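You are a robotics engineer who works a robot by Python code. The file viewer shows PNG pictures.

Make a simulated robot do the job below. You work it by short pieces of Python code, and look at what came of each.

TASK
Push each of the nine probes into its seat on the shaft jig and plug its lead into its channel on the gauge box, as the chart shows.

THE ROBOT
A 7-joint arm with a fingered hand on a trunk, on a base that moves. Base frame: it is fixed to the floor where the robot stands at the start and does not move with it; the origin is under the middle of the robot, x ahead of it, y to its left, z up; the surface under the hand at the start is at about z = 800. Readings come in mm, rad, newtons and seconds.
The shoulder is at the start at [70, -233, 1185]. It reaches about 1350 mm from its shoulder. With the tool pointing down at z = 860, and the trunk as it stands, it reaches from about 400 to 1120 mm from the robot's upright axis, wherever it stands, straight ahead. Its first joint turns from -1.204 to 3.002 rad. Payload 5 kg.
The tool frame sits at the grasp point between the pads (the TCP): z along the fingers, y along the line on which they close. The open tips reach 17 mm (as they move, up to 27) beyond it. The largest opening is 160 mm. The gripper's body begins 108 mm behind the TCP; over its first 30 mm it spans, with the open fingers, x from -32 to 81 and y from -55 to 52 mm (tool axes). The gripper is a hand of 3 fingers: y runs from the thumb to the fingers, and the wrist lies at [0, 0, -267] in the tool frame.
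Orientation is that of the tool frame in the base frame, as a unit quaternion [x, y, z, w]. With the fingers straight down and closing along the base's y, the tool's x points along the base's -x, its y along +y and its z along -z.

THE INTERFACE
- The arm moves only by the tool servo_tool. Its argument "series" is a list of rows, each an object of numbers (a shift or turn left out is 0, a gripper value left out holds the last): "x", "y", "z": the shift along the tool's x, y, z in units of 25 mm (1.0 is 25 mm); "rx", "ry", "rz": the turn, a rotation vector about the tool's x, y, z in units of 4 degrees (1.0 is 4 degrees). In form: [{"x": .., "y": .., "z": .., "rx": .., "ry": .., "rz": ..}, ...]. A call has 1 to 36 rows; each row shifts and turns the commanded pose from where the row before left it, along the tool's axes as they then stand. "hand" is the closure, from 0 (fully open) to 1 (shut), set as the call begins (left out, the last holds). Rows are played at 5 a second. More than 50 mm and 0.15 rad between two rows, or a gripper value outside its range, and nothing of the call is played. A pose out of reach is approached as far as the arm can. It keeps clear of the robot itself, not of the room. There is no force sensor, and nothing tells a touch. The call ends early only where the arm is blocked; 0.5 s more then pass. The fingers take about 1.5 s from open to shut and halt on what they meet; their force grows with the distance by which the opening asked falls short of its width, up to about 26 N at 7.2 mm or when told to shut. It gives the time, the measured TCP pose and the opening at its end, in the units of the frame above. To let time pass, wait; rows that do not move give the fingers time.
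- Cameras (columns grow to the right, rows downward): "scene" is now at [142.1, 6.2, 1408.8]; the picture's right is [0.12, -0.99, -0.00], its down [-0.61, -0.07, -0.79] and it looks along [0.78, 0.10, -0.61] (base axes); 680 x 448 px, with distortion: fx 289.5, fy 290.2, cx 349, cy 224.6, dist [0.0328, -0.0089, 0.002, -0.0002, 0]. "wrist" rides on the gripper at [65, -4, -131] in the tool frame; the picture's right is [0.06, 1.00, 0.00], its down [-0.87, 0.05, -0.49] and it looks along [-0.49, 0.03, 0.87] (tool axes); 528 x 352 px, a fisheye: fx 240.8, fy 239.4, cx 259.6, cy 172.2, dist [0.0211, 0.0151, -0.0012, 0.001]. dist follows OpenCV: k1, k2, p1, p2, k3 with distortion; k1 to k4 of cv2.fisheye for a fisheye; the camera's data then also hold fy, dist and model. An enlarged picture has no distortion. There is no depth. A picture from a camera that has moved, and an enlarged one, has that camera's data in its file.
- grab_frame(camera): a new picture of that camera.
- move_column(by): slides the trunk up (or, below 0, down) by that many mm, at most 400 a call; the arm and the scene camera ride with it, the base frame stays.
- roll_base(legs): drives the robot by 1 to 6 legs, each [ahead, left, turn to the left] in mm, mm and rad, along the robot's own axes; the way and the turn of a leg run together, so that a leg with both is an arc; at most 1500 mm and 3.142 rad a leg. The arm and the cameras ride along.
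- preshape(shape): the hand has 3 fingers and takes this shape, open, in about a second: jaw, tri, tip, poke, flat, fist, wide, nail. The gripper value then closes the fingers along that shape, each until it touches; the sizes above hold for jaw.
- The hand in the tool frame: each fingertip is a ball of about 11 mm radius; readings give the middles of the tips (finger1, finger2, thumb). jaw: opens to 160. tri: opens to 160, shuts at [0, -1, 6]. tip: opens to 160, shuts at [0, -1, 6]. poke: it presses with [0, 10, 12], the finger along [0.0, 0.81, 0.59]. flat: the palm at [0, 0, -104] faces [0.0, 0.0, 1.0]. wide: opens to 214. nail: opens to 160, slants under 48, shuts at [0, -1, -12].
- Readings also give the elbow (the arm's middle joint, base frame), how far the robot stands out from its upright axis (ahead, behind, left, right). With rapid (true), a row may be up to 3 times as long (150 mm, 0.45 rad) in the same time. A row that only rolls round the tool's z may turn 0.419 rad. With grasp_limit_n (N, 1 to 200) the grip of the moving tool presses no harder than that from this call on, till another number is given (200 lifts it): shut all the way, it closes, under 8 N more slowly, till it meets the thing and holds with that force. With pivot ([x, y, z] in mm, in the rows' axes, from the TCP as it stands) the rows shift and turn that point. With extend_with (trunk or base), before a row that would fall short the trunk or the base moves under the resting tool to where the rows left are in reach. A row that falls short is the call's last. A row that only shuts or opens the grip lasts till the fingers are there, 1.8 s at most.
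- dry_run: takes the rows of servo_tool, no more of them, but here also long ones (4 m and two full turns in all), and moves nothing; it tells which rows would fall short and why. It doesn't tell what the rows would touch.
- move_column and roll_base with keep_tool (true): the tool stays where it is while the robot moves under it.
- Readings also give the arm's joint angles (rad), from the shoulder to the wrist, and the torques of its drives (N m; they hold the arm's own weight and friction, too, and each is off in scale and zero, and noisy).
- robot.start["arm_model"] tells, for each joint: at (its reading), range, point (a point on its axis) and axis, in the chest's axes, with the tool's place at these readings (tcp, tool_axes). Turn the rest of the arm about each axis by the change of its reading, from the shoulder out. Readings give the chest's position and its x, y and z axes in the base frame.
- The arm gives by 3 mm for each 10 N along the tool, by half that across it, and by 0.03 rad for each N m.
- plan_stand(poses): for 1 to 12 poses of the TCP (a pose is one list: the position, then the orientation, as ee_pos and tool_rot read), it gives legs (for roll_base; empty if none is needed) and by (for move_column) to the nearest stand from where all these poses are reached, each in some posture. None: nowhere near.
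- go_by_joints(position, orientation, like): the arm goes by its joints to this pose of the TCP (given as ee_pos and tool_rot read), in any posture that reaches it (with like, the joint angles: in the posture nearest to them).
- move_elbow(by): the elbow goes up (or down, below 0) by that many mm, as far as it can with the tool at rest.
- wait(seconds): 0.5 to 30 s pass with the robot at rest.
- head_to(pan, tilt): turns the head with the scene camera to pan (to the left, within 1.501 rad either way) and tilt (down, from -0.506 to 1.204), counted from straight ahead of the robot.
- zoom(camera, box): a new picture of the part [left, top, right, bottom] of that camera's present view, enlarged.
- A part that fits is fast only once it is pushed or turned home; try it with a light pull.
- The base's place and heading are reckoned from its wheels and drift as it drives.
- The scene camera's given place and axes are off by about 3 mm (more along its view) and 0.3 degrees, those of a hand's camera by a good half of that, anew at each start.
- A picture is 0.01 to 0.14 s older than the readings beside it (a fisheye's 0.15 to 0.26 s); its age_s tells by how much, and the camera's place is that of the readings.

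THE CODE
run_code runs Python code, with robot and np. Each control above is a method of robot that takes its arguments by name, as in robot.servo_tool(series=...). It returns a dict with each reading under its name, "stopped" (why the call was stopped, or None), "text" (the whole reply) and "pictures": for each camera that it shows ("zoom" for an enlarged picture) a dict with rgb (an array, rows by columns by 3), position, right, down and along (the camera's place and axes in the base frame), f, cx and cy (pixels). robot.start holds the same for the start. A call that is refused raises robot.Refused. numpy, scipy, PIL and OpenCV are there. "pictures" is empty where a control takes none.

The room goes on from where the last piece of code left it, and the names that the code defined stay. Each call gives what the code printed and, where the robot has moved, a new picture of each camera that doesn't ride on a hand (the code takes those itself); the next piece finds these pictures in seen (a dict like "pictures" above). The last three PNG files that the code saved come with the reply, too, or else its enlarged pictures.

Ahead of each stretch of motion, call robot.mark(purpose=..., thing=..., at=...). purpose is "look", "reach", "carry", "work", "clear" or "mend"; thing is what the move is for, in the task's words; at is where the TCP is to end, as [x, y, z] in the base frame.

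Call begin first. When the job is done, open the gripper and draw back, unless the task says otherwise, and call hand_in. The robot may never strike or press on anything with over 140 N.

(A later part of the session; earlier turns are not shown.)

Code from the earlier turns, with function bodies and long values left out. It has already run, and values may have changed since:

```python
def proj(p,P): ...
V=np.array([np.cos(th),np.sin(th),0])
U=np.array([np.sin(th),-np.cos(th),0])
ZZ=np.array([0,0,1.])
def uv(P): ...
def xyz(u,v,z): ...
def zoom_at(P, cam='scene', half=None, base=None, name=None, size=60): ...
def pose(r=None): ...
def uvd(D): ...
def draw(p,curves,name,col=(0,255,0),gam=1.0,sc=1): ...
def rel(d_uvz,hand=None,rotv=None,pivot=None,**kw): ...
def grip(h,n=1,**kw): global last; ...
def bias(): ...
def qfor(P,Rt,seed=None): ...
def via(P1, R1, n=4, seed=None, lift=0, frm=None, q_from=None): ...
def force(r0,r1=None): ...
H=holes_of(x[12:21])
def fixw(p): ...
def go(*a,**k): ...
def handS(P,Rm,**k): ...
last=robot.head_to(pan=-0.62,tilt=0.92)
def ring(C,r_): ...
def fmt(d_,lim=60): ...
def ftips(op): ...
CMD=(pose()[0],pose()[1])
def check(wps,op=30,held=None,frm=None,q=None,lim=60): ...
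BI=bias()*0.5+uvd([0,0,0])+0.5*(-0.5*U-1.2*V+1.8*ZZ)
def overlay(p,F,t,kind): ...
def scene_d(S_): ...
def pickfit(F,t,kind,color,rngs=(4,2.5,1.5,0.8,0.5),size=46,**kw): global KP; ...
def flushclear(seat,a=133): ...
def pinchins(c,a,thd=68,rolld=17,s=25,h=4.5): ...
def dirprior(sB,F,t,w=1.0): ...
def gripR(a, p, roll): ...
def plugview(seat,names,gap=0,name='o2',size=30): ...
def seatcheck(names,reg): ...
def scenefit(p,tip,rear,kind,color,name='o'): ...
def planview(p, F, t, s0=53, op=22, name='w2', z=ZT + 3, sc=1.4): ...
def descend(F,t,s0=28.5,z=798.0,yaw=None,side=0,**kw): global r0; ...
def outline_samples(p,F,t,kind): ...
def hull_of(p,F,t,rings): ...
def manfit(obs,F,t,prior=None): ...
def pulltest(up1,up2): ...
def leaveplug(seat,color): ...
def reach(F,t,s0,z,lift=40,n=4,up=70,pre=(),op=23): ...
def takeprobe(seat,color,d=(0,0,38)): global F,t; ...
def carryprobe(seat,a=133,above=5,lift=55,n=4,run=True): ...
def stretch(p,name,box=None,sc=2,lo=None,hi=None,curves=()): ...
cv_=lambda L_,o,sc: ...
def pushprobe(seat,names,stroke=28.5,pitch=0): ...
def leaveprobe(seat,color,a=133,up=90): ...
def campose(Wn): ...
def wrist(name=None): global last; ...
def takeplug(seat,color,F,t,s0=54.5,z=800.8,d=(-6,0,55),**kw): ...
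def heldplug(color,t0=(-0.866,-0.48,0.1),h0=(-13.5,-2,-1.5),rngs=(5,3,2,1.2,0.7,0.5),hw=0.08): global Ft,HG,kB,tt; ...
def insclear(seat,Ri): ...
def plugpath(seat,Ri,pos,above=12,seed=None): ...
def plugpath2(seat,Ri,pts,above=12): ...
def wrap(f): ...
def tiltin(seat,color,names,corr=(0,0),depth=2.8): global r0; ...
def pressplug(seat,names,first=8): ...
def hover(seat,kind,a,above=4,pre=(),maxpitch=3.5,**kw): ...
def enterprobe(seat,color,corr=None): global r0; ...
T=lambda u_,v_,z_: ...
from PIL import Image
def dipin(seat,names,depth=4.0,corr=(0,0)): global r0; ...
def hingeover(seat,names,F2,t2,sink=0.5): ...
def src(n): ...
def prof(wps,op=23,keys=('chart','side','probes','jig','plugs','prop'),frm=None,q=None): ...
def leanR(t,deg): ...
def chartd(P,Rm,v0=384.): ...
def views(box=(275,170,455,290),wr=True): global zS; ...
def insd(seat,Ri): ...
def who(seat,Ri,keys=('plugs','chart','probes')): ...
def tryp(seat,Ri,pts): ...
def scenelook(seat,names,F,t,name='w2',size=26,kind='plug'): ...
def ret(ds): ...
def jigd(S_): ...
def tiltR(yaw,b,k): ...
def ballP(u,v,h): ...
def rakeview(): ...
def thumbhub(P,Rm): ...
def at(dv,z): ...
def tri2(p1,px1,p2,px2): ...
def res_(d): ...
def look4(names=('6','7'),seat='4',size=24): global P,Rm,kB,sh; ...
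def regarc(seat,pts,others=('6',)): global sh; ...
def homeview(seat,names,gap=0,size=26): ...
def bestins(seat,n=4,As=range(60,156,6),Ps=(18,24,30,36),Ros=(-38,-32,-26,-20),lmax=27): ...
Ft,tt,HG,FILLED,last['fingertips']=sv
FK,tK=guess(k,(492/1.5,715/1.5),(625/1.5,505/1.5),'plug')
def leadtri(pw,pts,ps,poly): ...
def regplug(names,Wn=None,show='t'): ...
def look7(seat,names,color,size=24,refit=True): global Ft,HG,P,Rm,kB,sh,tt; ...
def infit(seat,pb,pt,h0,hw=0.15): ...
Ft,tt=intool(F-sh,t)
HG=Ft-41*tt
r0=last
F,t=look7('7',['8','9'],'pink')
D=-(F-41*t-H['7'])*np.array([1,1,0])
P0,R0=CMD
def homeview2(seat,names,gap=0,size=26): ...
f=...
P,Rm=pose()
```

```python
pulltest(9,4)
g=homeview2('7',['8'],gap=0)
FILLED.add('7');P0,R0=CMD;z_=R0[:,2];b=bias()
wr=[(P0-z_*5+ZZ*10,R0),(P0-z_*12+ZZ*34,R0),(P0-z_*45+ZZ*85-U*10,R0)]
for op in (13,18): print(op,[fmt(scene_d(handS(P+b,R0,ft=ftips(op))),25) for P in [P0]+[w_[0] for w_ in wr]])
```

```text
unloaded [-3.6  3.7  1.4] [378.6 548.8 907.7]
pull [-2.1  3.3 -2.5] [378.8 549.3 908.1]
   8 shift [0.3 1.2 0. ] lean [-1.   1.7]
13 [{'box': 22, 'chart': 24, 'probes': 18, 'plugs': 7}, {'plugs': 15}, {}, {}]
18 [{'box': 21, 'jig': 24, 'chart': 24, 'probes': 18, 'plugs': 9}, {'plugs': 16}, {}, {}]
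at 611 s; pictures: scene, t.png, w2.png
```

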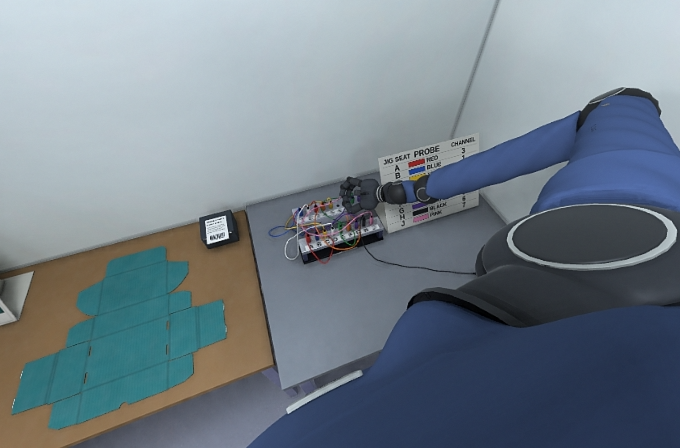

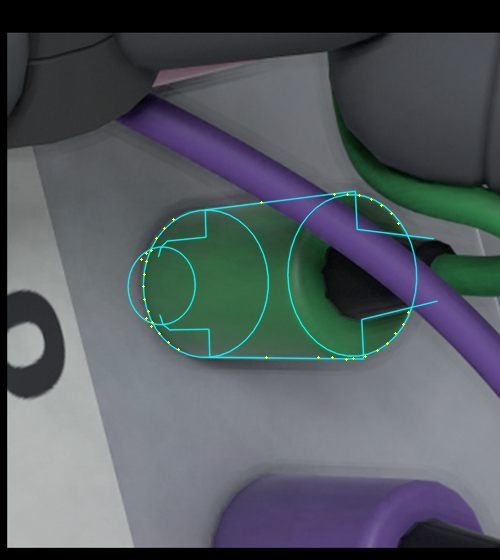

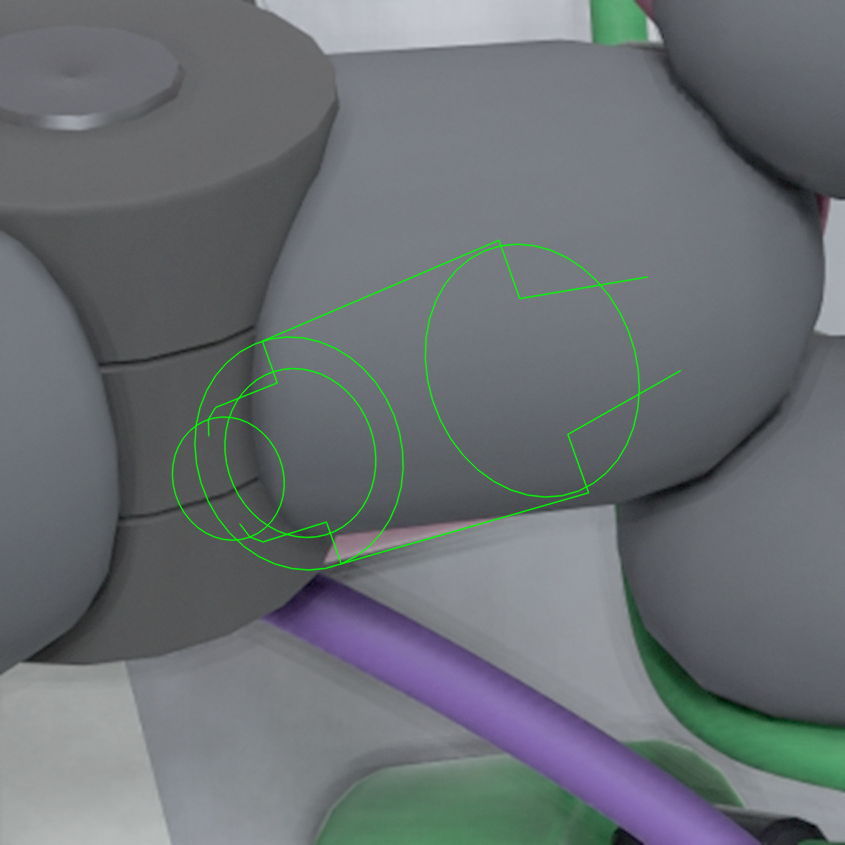

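```python
wr[-1]=(P0-z_*60+ZZ*105-U*10-V*25,R0)
check(wr,op=21,lim=50)
robot.mark(purpose='clear',thing='pink plug',at=[float(x) for x in wr[-1][0]])
grip(0.865,grasp_limit_n=24)
go(wr,vmax=18,hold=1)
w=views();W7=fixw(w);S7=zS
```

```text
rows 6 hand {'box': 32, 'jig': 29, 'chart': 27, 'probes': 24, 'plugs': 17} arm {'side': 74, 'chart': 99, 'probes': 111, 'prop': 92} joint margin 0.46 q end [0.97, 1.52, -1.72, 2.05, 0.13, -0.21, 2.1] elbow [ 844.   24. 1497.]
t 611.7 open 22.2 [[15.0, 20.5, -11.7], [-14.3, 22.7, -12.1], [0.2, -23.1, -12.9]] tcp [379.4 549.6 908.4] tq [25.72, 20.16, 16.33, 5.82, 2.76, 0.48, 0.4] None
t 613.9 rows 11 tcp [ 398.1  483.1 1047.7] err [0.5 0.8 2.2] rot err deg [ 0.1 -0.1 -0.1] open 22.3 q [0.934, 1.527, -1.66, 2.065, 0.115, -0.222, 2.094] chest z 1535.4
at 614 s; pictures: scene, z.png, w.png
```

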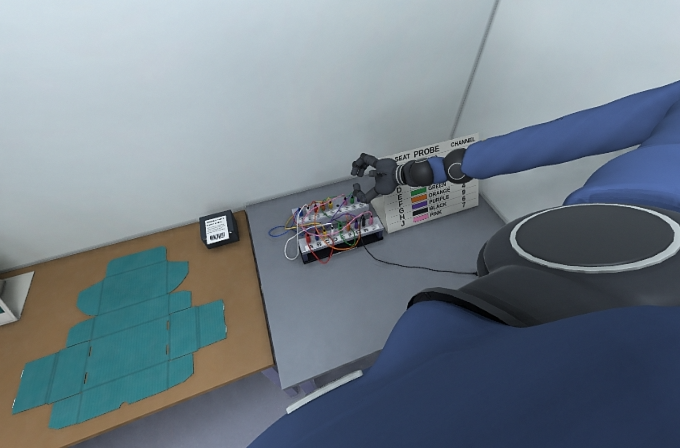

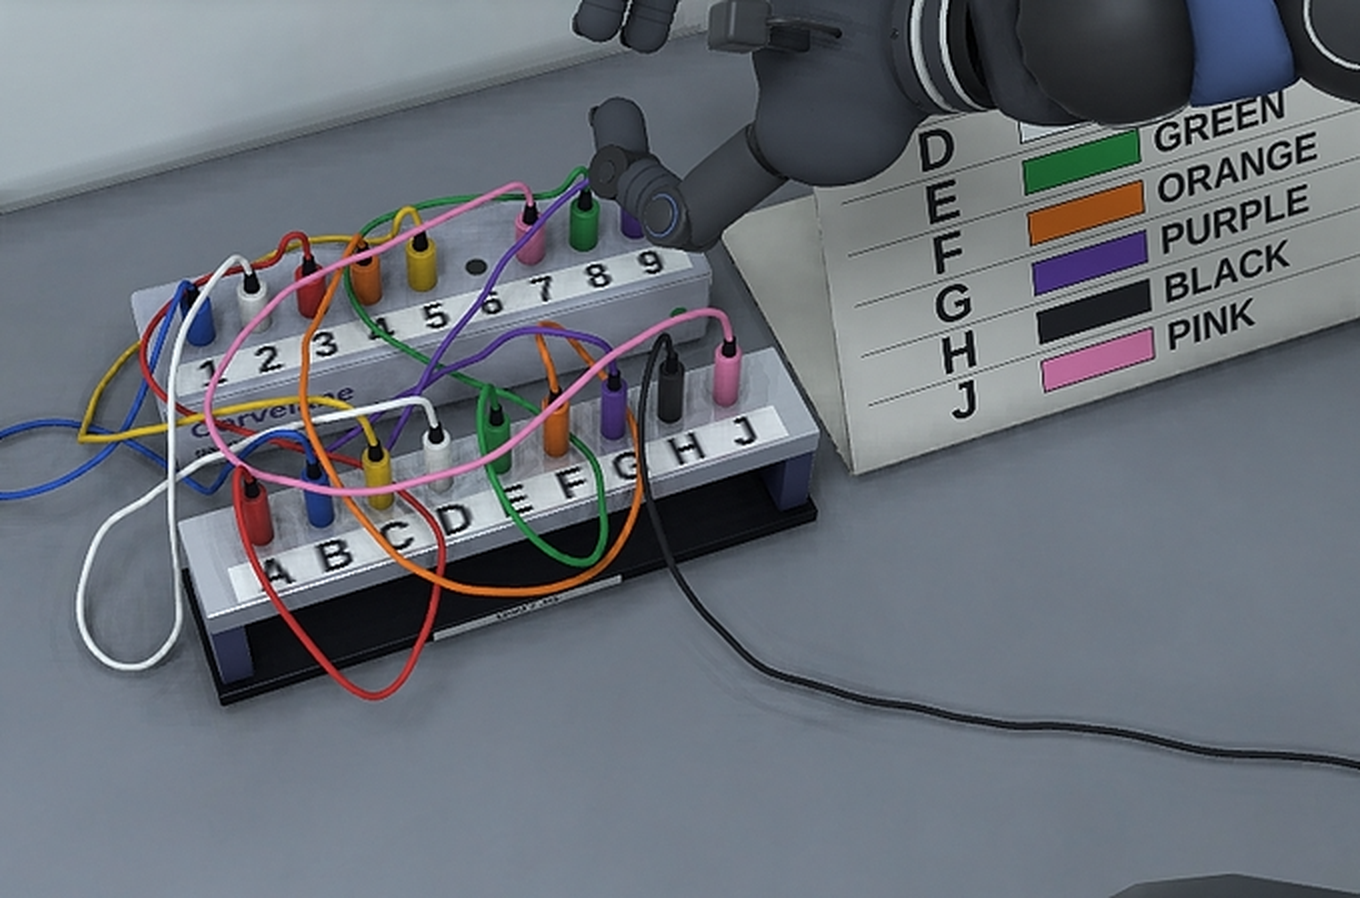

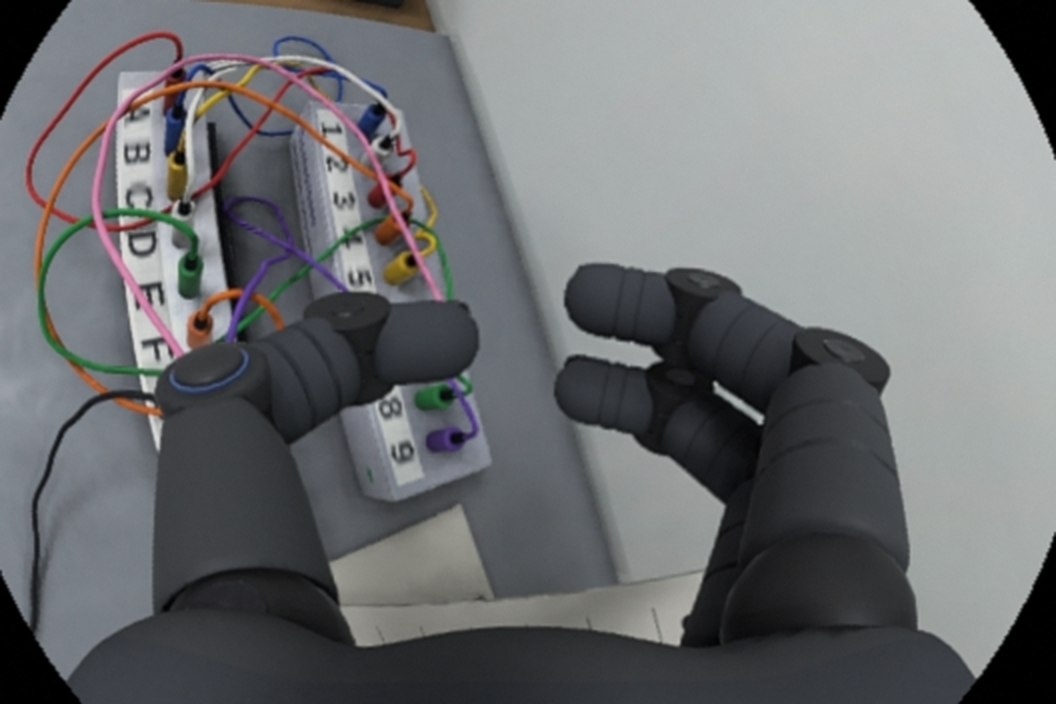

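```python
seatcheck(['H','J','7','8','5'],['6'])
print('pink');leadtri(W7,[(440,292),(425,265),(408,235),(385,185),(360,135)],S7,[(527,190),(515,185),(480,200),(440,222),(400,243),(350,265),(300,288),(260,320),(225,365),(208,410)])
print('green');leadtri(W7,[(449,285),(446,260),(432,235)],S7,[(575,175),(550,195),(480,197),(430,203),(390,212),(362,232)])
print('purple');leadtri(W7,[(345,290),(320,268)],S7,[(545,215),(515,250),(500,270),(485,300),(460,335),(435,365),(415,395)])
F,t=FK,tK
pre=[(xyz(450,380,1060),CMD[1])]
wps,Pg=reach(F,t,54,846,lift=40,up=50,pre=pre)
prof(wps,op=22)
go(wps,dry=True,wmax=0.148);
```

```text
reg ['6'] shift [0.2 0.1 0.1] max res 0.0
H black F-hole [-0.1 -0.   0. ] lean [ 0.2 -0.1]
J pink F-hole [-0.1 -0.   0.1] lean [0.6 0. ]
7 pink F-hole [ 0.3  0.  -0.4] lean [-1.5  0.1]
8 green F-hole [ 0.6  0.  -0.1] lean [-0.6  0.1]
5 yellow F-hole [ 0.3  0.  -0.2] lean [-0.9  0.2]
pink
   [343.6 583.7 861.1] 0.1
   [322.2 575.  864.8] 0.1
   [304.8 556.  883.9] 0.2
   [265.1 548.  884.4] 0.1
   [253.3 512.6 926.9] 2.5
green
   [347.  571.3 892.1] 0.4
   [326.1 581.4 883.3] 0.0
   [307.6 572.9 887.4] 0.0
purple
   [344.3 489.8 909. ] 0.2
   [336.5 470.3 930. ] 0.1
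rows 15 hand {'table': 49, 'chart': 71, 'probes': 92} arm {'side': 45} joint margin 0.28 q end [0.66, 1.69, -1.7, 2.0, -0.56, -0.27, 2.39] elbow [ 866.  -47. 1560.]
[ 404.  469. 1047.] {'chart': 70} arm {'side': 69} [ 849.   13. 1503.] [ 0.9  1.5 -1.7  2.1  0.1 -0.2  2.1]
[ 421.  437. 1052.] {} arm {'side': 60} [ 857.  -11. 1522.] [ 0.9  1.6 -1.7  2.1  0.2 -0.2  2.1]
[ 440.  400. 1057.] {} arm {'side': 53} [ 865.  -39. 1544.] [ 0.9  1.7 -1.7  2.2  0.2 -0.2  2. ]
[ 464.  366. 1057.] {} arm {'side': 47} [ 870.  -67. 1568.] [ 0.8  1.7 -1.7  2.2  0.2 -0.1  2. ]
[ 492.  337. 1053.] {} arm {'side': 45} [ 872.  -91. 1590.] [ 0.8  1.8 -1.7  2.2  0.1 -0.1  2.1]
[ 522.  308. 1044.] {} arm {'side': 45} [ 873. -110. 1609.] [ 0.8  1.8 -1.7  2.2 -0.1 -0.1  2.1]
[ 550.  279. 1030.] {} arm {'side': 46} [ 872. -120. 1621.] [ 0.8  1.9 -1.6  2.2 -0.2 -0.1  2.2]
[ 577.  252. 1015.] {} arm {'side': 46} [ 871. -124. 1629.] [ 0.8  1.9 -1.6  2.2 -0.3 -0.1  2.2]
[603. 226. 995.] {} arm {'side': 47} [ 871. -121. 1630.] [ 0.8  1.9 -1.6  2.2 -0.4 -0.2  2.3]
[629. 199. 974.] {} arm {'side': 47} [ 870. -114. 1628.] [ 0.8  1.9 -1.6  2.2 -0.5 -0.2  2.3]
[652. 176. 951.] {} arm {'side': 47} [ 870. -103. 1621.] [ 0.7  1.8 -1.6  2.1 -0.5 -0.2  2.3]
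[675. 153. 924.] {} arm {'side': 47} [ 870.  -89. 1609.] [ 0.7  1.8 -1.6  2.1 -0.6 -0.2  2.4]
[695. 133. 895.] {} arm {'side': 48} [ 869.  -73. 1593.] [ 0.7  1.8 -1.6  2.1 -0.6 -0.2  2.4]
[700. 128. 861.] {} arm {'side': 50} [ 868.  -55. 1570.] [ 0.7  1.7 -1.7  2.  -0.6 -0.3  2.4]
[700. 128. 846.] {} arm {'side': 51} [ 866.  -47. 1560.] [ 0.7  1.7 -1.7  2.  -0.6 -0.3  2.4]
dry 15 every row is in reach
fingertips at the last pose, as now bent (base frame): [[738.0, -276.0, 857.0], [732.0, -305.0, 857.0], [692.0, -281.0, 858.0]]
at 614 s; pictures: scene, t.png, o.png
```

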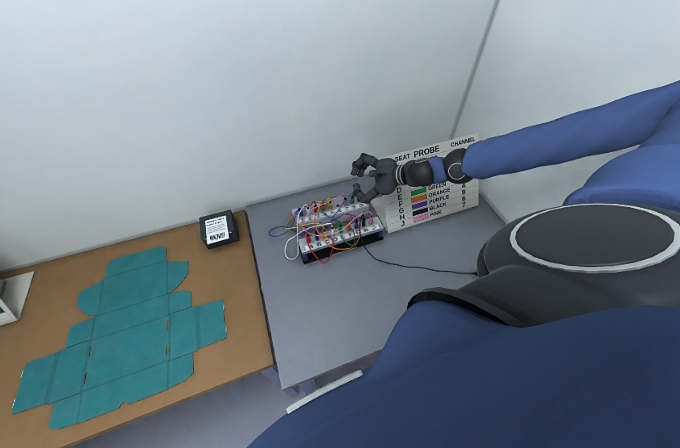

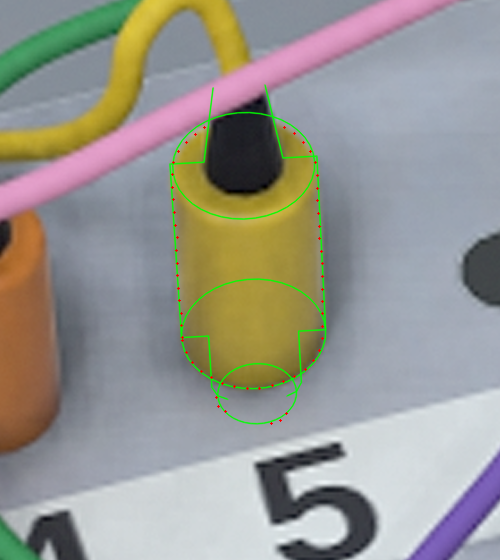

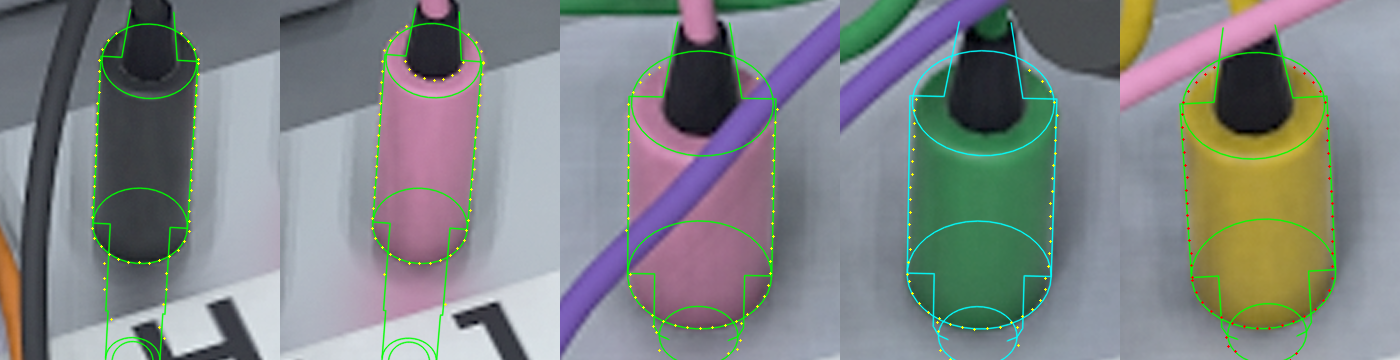

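```python
robot.mark(purpose='reach',thing='black plug',at=[float(x) for x in (Pg[0],Pg[1],800)])
go(wps,hold=1,wmax=0.148);print(uv(last['elbow']),last['fingertips'])
F,t=pickfit(F,t,'plug','black',stemw=1,rngs=(6,4,2.5,1.5,0.8,0.5))
planview(fixw(zoom_at(F-t*35,'wrist',size=60)),F,t,s0=54)
```

```text
t 617.4 rows 16 tcp [700.  127.  846.3] err [-0.1 -0.6  0.3] rot err deg [ 0.3 -0.2 -0.3] open 22.3 q [0.716, 1.703, -1.731, 2.011, -0.574, -0.276, 2.391] chest z 1534.7
[ 864.2  -55.5 1560.4] [[14.9, 22.1, -11.9], [-14.8, 22.4, -11.9], [0.2, -23.1, -12.9]]
fit F [753.2 104.8 806. ] t [0.898, -0.439, 0.0] yaw -26.0 n [115] ball [0] rms 0.14
at 617 s; pictures: scene, o.png, w2.png
```

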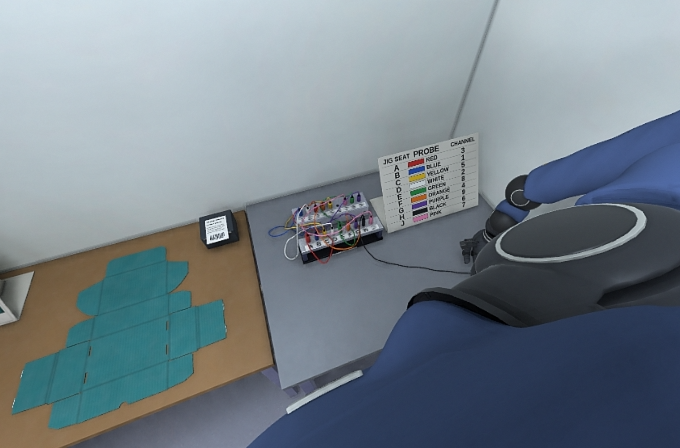

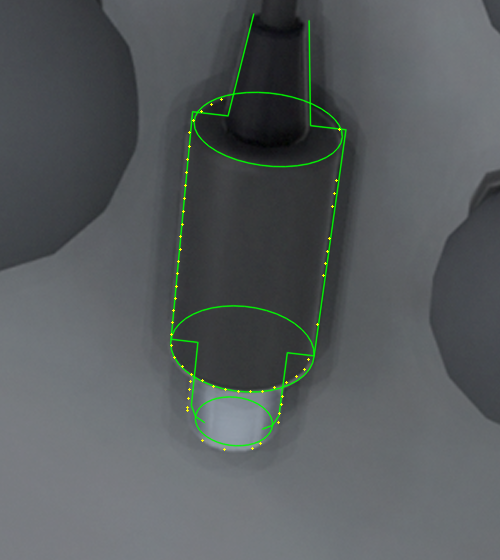

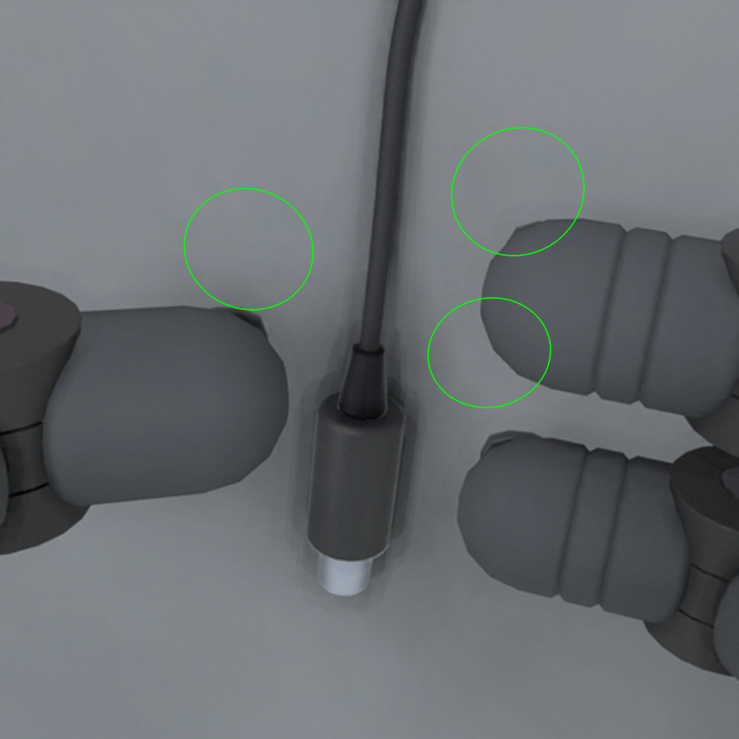

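```python
descend(F,t,s0=54,z=799.8)
f=force(r0)
if f[2]<2: rel([0,0,-1.3],vmax=3,hold=0);print(force(r0))
grip(1.0,n=4,grasp_limit_n=5)
robot.mark(purpose='carry',thing='black plug to channel 6',at=[float(x) for x in H['6']+ZZ*60])
rel([-2,1,16],vmax=8,ease=False,show=False)
rel([-16,9,39],vmax=14,hold=2,grasp_limit_n=24);print(last['fingertips'])
F,t=heldplug('black',t0=(-0.83,-0.53,0.17),h0=(-14,-3,-2),hw=0.25)
w=wrist();Image.fromarray(w['rgb']).resize((1056,704),Image.LANCZOS).save('w.png')
```

```text
t 618.7 rows 6 tcp [707.  127.1 798.5] err [ 2.2  0.1 -0.3] rot err deg [ 0.4  0.  -0. ] open 22.5 q [0.677, 1.634, -1.765, 1.93, -0.499, -0.271, 2.421] chest z 1534.7
force [-0.  -0.2  1.3] off [ 2.3 -1.5 -7.5]
t 619.2 rows 2 tcp [706.9 127.4 798.2] err [2.  0.5 0.7] rot err deg [ 0.3 -0.  -0. ] open 22.5 q [0.677, 1.632, -1.765, 1.93, -0.499, -0.271, 2.421] chest z 1534.8
[ 0.6 -1.1  5.6]
t 620.5 open 0.1 [[14.6, 7.0, -12.8], [-14.7, 9.1, -11.9], [-0.1, -11.4, -13.2]] tcp [706.9 127.2 798.1] tq [5.95, 30.55, 8.22, 3.46, -0.04, 0.14, 0.57] None
t 623.4 rows 7 tcp [687.5 137.5 850.6] err [ 0.6  0.6 -1.9] rot err deg [ 0.3 -0.  -0. ] open 0.1 q [0.707, 1.695, -1.691, 2.025, -0.609, -0.284, 2.464] chest z 1534.7
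[[15.3, 4.9, -12.1], [-15.7, 6.0, -13.1], [0.1, -8.6, -14.0]]
fit F [723.4  99.8 842.2] t [0.6, -0.756, -0.263] yaw -51.6 n [75] ball [0] rms 0.11
in tool: F [-49.  -19.1   6.9] t [-0.872, -0.418, 0.255] roll -25.6 tilt 14.8 dist [('6.2', 's 70.9'), ('12.1', 's 44.6'), ('14.1', 's 52.5')]
hinge [-13.2  -1.9  -3.5]
at 623 s; pictures: scene, o.png, w.png
```

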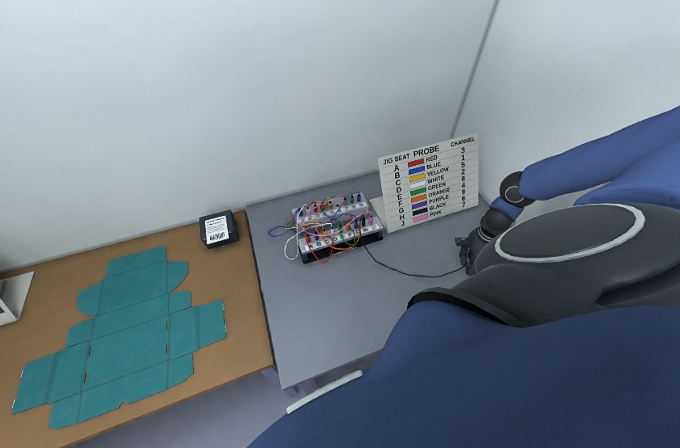

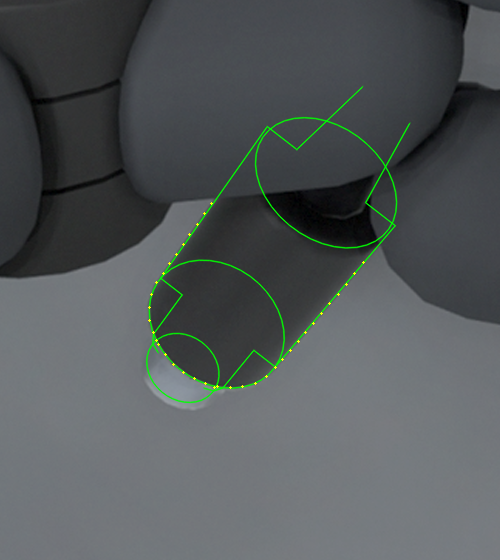

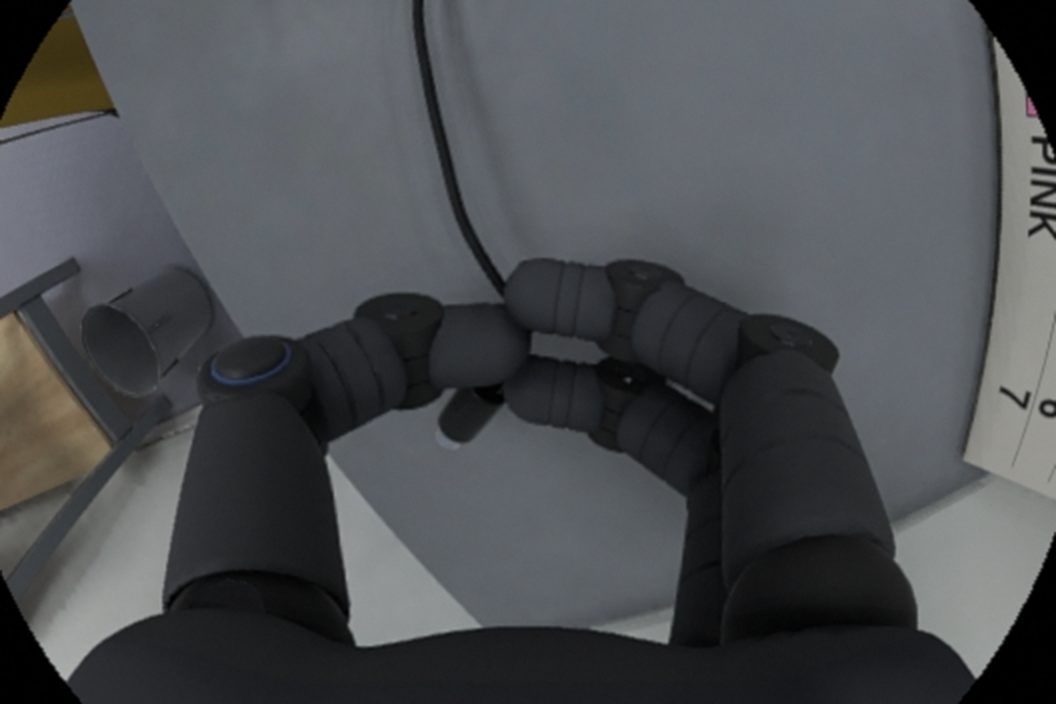

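```python
sv=(Ft.copy(),tt.copy(),HG.copy())
bestins('6',n=5,As=range(130,152,3),Ps=(22,25,28,31,34),Ros=(-44,-40,-36,-32,-28))
tt=np.array([-0.845,-0.505,0.17]);tt/=np.linalg.norm(tt);Ft=HG+41*tt
print('if it sags');bestins('6',n=5,As=range(130,152,3),Ps=(22,25,28,31,34),Ros=(-44,-40,-36,-32,-28))
Ri=gripR(141,27,-36);print(insd('6',Ri))
P1=H['6']+ZZ*72+V*3-Ri@(Ft+tt*11)-BI
Ft,tt,HG=sv
P3=xyz(340,370,1090);R3=gripR(138,32,-36)
qb,e=qfor(P3,R3,[0.9,1.6,-1.6,2.2,0.1,-0.1,2.1]);w_,qb=via(P3,R3,n=4,seed=qb)
pts=[(605,190,935),(510,245,1010),(415,305,1065),(340,370,1090)]
wps=[(xyz(*p_),b_) for p_,(a,b_) in zip(pts,w_)]+[(xyz(315,480,1075),gripR(140,29,-36)),(P1+ZZ*25-V*10,Ri),(P1,Ri)]
for a,b_ in wps: print(uv(a),uvd(b_[:,2]*100),uvd(b_[:,0]*100))
check(wps,op=2,lim=70)
go(wps,dry=True,wmax=0.148);
```

```text
4.6 (145, 31, -44, 23, {'box': 23, 'jig': 31, 'chart': 16, 'probes': 28, 'plugs': 7, 'prop': 37})
   4.2 (145, 31, -40, 21, {'box': 25, 'jig': 33, 'chart': 16, 'probes': 30, 'plugs': 7, 'prop': 37})
   4.2 (142, 31, -44, 23, {'box': 23, 'jig': 31, 'chart': 23, 'probes': 25, 'plugs': 7})
   4.1 (148, 34, -40, 23, {'box': 26, 'jig': 35, 'chart': 13, 'probes': 39, 'plugs': 8, 'prop': 39})
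   4.0 (145, 28, -44, 22, {'box': 21, 'jig': 28, 'chart': 13, 'probes': 23, 'plugs': 7, 'prop': 29})
if it sags
   3.9 (145, 28, -44, 22, {'box': 21, 'jig': 31, 'chart': 13, 'probes': 23, 'plugs': 7, 'prop': 29})
   3.7 (145, 28, -40, 20, {'box': 24, 'jig': 31, 'chart': 12, 'probes': 24, 'plugs': 6, 'prop': 29})
   3.5 (142, 28, -44, 22, {'box': 21, 'jig': 30, 'chart': 20, 'probes': 19, 'plugs': 6, 'prop': 40})
   3.2 (145, 28, -36, 19, {'box': 26, 'jig': 32, 'chart': 12, 'probes': 25, 'plugs': 5, 'prop': 29})
   3.1 (142, 28, -40, 20, {'box': 24, 'jig': 31, 'chart': 20, 'probes': 20, 'plugs': 5, 'prop': 39})
(np.float64(17.87235689126835), {'table': np.float64(83.55133346683931), 'wall': np.float64(150.62591074078102), 'side': np.float64(401.8031903708908), 'box': np.float64(25.59670679969178), 'jig': np.float64(31.111389492811654), 'chart': np.float64(20.53869976247315), 'black': np.float64(367.03697249115953), 'probes': np.float64(17.734650010058594), 'plugs': np.float64(4.631372461472987), 'prop': np.float64(40.590221812450906)})
[605. 190. 935.] [-17.8  17.7 -96.8] [-91.2  34.   23. ]
[ 510.  245. 1010.] [-35.1  33.6 -87.4] [-88.  20.  43.]
[ 415.  305. 1065.] [-50.5  46.9 -72.5] [-81.    3.3  58.6]
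[ 340.  370. 1090.] [-63.   56.7 -53. ] [-71.2 -15.   68.6]
[ 315.  480. 1075.] [-67.   56.2 -48.5] [-67.8 -19.8  70.8]
[ 331.4  551.3 1011.8] [-69.2  56.1 -45.4] [-65.5 -22.6  72.1]
[331.4 561.3 986.8] [-69.2  56.1 -45.4] [-65.5 -22.6  72.1]
rows 19 hand {'table': 64, 'chart': 44, 'plugs': 66} arm {'side': 46, 'chart': 82, 'prop': 97} joint margin 0.20 q end [0.89, 1.3, -1.62, 1.75, 0.15, 0.11, 2.14] elbow [ 794.  105. 1421.]
dry 19 every row is in reach
fingertips at the last pose, as now bent (base frame): [[1068.0, 153.0, 1007.0], [1079.0, 134.0, 986.0], [1061.0, 145.0, 989.0]]
at 623 s; pictures: scene
```

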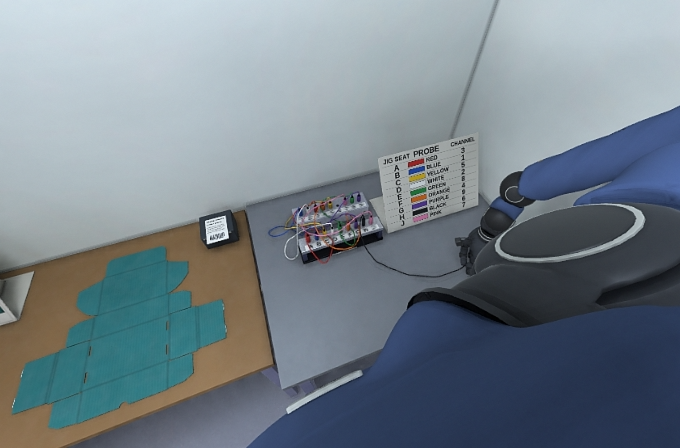

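```python
robot.mark(purpose='carry',thing='black plug',at=[float(x) for x in wps[-1][0]])
for w_ in wps: print(np.round(uv(w_[0]),1))
go(wps,hold=2,wmax=0.148)
print(last['text'][:600])
import inspect
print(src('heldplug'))
```

```text
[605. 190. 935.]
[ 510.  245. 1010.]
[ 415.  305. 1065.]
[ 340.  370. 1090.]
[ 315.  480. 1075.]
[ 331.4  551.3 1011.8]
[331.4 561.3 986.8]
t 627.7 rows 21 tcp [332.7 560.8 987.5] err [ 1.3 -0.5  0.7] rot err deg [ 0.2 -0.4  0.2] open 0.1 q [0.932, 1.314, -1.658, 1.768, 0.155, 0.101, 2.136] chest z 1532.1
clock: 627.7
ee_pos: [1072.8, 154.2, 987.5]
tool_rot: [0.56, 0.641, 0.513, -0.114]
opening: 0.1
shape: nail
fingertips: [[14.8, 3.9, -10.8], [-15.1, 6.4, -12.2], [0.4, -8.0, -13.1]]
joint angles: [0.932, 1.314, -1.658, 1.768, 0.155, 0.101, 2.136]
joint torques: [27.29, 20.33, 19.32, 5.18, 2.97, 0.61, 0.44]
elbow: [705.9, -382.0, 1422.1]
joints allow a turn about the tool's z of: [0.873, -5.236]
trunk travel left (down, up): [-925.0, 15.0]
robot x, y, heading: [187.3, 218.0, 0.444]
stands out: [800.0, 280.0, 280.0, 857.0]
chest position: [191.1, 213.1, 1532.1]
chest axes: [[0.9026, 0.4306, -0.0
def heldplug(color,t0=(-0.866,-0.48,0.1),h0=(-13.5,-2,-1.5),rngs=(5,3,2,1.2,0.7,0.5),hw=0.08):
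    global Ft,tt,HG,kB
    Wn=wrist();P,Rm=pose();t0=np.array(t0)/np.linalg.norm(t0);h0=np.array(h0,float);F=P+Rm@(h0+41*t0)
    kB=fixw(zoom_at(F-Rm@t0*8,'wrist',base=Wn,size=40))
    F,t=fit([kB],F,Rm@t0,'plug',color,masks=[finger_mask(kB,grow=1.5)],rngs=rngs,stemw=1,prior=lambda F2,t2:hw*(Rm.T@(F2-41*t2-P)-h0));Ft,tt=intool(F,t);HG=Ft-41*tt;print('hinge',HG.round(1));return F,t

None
at 628 s; pictures: scene
```

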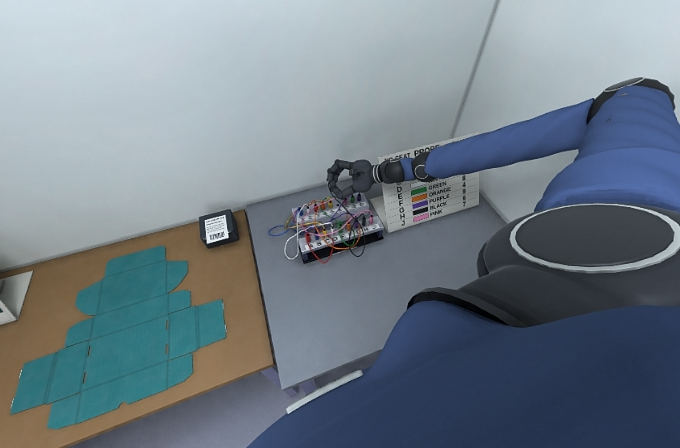

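```python
F,t=heldplug('black',t0=tt,h0=HG,hw=0.2)
print(uv(F),uvd(t),Ft,tt)
w=views()
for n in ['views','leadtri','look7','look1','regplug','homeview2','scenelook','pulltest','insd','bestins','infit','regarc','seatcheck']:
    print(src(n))
```

```text
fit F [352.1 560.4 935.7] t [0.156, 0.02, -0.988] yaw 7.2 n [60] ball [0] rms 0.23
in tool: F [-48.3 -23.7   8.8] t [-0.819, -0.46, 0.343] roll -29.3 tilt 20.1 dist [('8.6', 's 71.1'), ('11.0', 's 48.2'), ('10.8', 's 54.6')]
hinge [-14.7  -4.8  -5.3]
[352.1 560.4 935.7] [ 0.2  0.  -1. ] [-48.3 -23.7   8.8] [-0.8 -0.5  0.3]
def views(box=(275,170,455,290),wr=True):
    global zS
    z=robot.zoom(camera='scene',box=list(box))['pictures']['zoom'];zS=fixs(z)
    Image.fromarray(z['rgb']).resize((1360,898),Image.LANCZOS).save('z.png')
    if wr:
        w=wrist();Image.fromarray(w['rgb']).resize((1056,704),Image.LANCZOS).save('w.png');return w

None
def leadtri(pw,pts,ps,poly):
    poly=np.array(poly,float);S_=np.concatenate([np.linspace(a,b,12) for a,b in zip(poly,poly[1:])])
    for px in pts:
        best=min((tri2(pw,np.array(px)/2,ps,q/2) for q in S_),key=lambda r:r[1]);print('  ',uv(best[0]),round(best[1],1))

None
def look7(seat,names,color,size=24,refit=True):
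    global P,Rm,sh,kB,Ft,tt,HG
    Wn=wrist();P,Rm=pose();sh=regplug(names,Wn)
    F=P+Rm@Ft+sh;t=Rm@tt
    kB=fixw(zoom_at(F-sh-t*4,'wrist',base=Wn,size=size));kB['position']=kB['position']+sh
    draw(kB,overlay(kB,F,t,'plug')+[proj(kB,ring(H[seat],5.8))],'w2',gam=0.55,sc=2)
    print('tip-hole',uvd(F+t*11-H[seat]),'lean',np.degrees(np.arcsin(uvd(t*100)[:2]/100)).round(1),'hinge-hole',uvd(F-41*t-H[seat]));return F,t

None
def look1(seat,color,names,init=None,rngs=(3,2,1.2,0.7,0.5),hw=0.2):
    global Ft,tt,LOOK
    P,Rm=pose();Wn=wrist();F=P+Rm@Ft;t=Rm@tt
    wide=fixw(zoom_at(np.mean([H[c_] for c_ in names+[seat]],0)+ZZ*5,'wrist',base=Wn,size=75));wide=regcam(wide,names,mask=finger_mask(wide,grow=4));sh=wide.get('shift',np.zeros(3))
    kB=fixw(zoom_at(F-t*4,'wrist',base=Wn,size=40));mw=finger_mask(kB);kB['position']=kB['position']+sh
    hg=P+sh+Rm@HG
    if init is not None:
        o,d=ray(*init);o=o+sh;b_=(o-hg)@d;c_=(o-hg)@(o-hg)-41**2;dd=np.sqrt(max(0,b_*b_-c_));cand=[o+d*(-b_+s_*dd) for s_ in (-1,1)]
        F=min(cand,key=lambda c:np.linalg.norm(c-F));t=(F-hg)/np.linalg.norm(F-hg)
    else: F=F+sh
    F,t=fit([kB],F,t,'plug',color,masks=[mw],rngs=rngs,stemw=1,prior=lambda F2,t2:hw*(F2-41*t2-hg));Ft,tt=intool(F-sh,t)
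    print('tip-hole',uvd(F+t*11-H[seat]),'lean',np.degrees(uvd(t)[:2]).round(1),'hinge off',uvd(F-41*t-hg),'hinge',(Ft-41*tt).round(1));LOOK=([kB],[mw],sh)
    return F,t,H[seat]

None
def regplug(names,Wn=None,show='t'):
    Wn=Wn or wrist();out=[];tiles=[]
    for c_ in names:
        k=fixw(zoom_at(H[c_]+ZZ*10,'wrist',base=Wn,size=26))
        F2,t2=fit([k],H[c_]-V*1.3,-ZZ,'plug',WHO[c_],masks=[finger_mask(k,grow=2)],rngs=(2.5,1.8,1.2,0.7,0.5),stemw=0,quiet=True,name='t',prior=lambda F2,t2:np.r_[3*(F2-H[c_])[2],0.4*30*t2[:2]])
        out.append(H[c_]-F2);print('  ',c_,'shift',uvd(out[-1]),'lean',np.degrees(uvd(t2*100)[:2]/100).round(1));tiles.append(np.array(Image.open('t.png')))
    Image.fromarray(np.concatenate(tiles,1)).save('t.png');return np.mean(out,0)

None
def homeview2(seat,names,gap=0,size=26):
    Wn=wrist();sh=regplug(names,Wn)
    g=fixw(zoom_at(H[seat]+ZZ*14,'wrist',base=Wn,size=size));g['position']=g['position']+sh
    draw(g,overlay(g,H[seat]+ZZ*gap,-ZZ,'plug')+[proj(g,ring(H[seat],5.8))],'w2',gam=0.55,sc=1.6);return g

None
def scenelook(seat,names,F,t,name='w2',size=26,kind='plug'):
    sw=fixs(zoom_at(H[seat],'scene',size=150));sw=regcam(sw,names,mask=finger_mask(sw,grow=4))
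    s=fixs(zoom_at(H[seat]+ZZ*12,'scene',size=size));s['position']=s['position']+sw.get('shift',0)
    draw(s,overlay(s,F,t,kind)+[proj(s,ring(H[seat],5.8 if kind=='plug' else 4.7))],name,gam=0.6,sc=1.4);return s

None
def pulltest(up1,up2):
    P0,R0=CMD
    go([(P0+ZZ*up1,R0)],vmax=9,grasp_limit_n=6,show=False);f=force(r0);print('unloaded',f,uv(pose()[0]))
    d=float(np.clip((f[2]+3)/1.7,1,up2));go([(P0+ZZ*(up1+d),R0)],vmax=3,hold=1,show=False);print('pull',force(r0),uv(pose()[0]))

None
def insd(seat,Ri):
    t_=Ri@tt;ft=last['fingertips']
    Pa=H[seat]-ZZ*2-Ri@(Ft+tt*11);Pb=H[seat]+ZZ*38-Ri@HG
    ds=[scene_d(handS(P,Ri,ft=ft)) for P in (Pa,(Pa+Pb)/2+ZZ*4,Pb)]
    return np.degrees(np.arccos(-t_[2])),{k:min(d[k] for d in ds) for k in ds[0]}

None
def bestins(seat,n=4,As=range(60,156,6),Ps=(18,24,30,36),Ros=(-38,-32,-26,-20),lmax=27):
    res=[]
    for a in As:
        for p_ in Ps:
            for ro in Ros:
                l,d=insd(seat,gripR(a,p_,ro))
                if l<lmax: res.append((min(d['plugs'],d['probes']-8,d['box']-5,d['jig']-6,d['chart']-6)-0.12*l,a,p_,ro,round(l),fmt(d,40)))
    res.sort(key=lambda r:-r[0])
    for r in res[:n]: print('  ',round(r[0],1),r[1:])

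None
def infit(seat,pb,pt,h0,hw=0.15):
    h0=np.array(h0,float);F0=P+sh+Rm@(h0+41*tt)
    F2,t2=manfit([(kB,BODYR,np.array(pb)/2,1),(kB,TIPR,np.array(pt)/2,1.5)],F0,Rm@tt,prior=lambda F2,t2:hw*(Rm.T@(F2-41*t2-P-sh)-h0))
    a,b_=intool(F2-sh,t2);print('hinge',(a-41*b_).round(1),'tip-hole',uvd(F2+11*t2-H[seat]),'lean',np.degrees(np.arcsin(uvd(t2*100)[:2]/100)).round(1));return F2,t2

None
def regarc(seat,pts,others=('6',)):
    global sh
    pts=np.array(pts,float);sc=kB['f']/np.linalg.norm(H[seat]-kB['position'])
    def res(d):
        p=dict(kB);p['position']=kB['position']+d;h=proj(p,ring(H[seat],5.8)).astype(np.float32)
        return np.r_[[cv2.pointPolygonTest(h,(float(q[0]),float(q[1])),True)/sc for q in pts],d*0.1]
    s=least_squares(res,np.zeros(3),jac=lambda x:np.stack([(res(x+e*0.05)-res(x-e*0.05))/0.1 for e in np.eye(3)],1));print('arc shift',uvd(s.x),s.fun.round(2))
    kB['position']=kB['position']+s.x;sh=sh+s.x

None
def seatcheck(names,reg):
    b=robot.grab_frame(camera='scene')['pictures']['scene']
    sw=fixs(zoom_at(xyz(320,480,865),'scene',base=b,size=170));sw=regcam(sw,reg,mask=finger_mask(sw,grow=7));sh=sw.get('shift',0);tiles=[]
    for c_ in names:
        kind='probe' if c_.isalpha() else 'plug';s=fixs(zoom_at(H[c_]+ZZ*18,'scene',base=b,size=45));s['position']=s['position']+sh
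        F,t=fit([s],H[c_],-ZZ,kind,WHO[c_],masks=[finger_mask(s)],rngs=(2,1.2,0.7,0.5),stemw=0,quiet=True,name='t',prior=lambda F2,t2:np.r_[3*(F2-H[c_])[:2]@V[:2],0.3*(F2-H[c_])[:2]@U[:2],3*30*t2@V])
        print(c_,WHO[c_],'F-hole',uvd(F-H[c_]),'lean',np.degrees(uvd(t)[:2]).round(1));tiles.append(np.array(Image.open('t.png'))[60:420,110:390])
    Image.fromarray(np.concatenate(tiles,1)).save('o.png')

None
at 628 s; pictures: o.png, z.png, w.png
```

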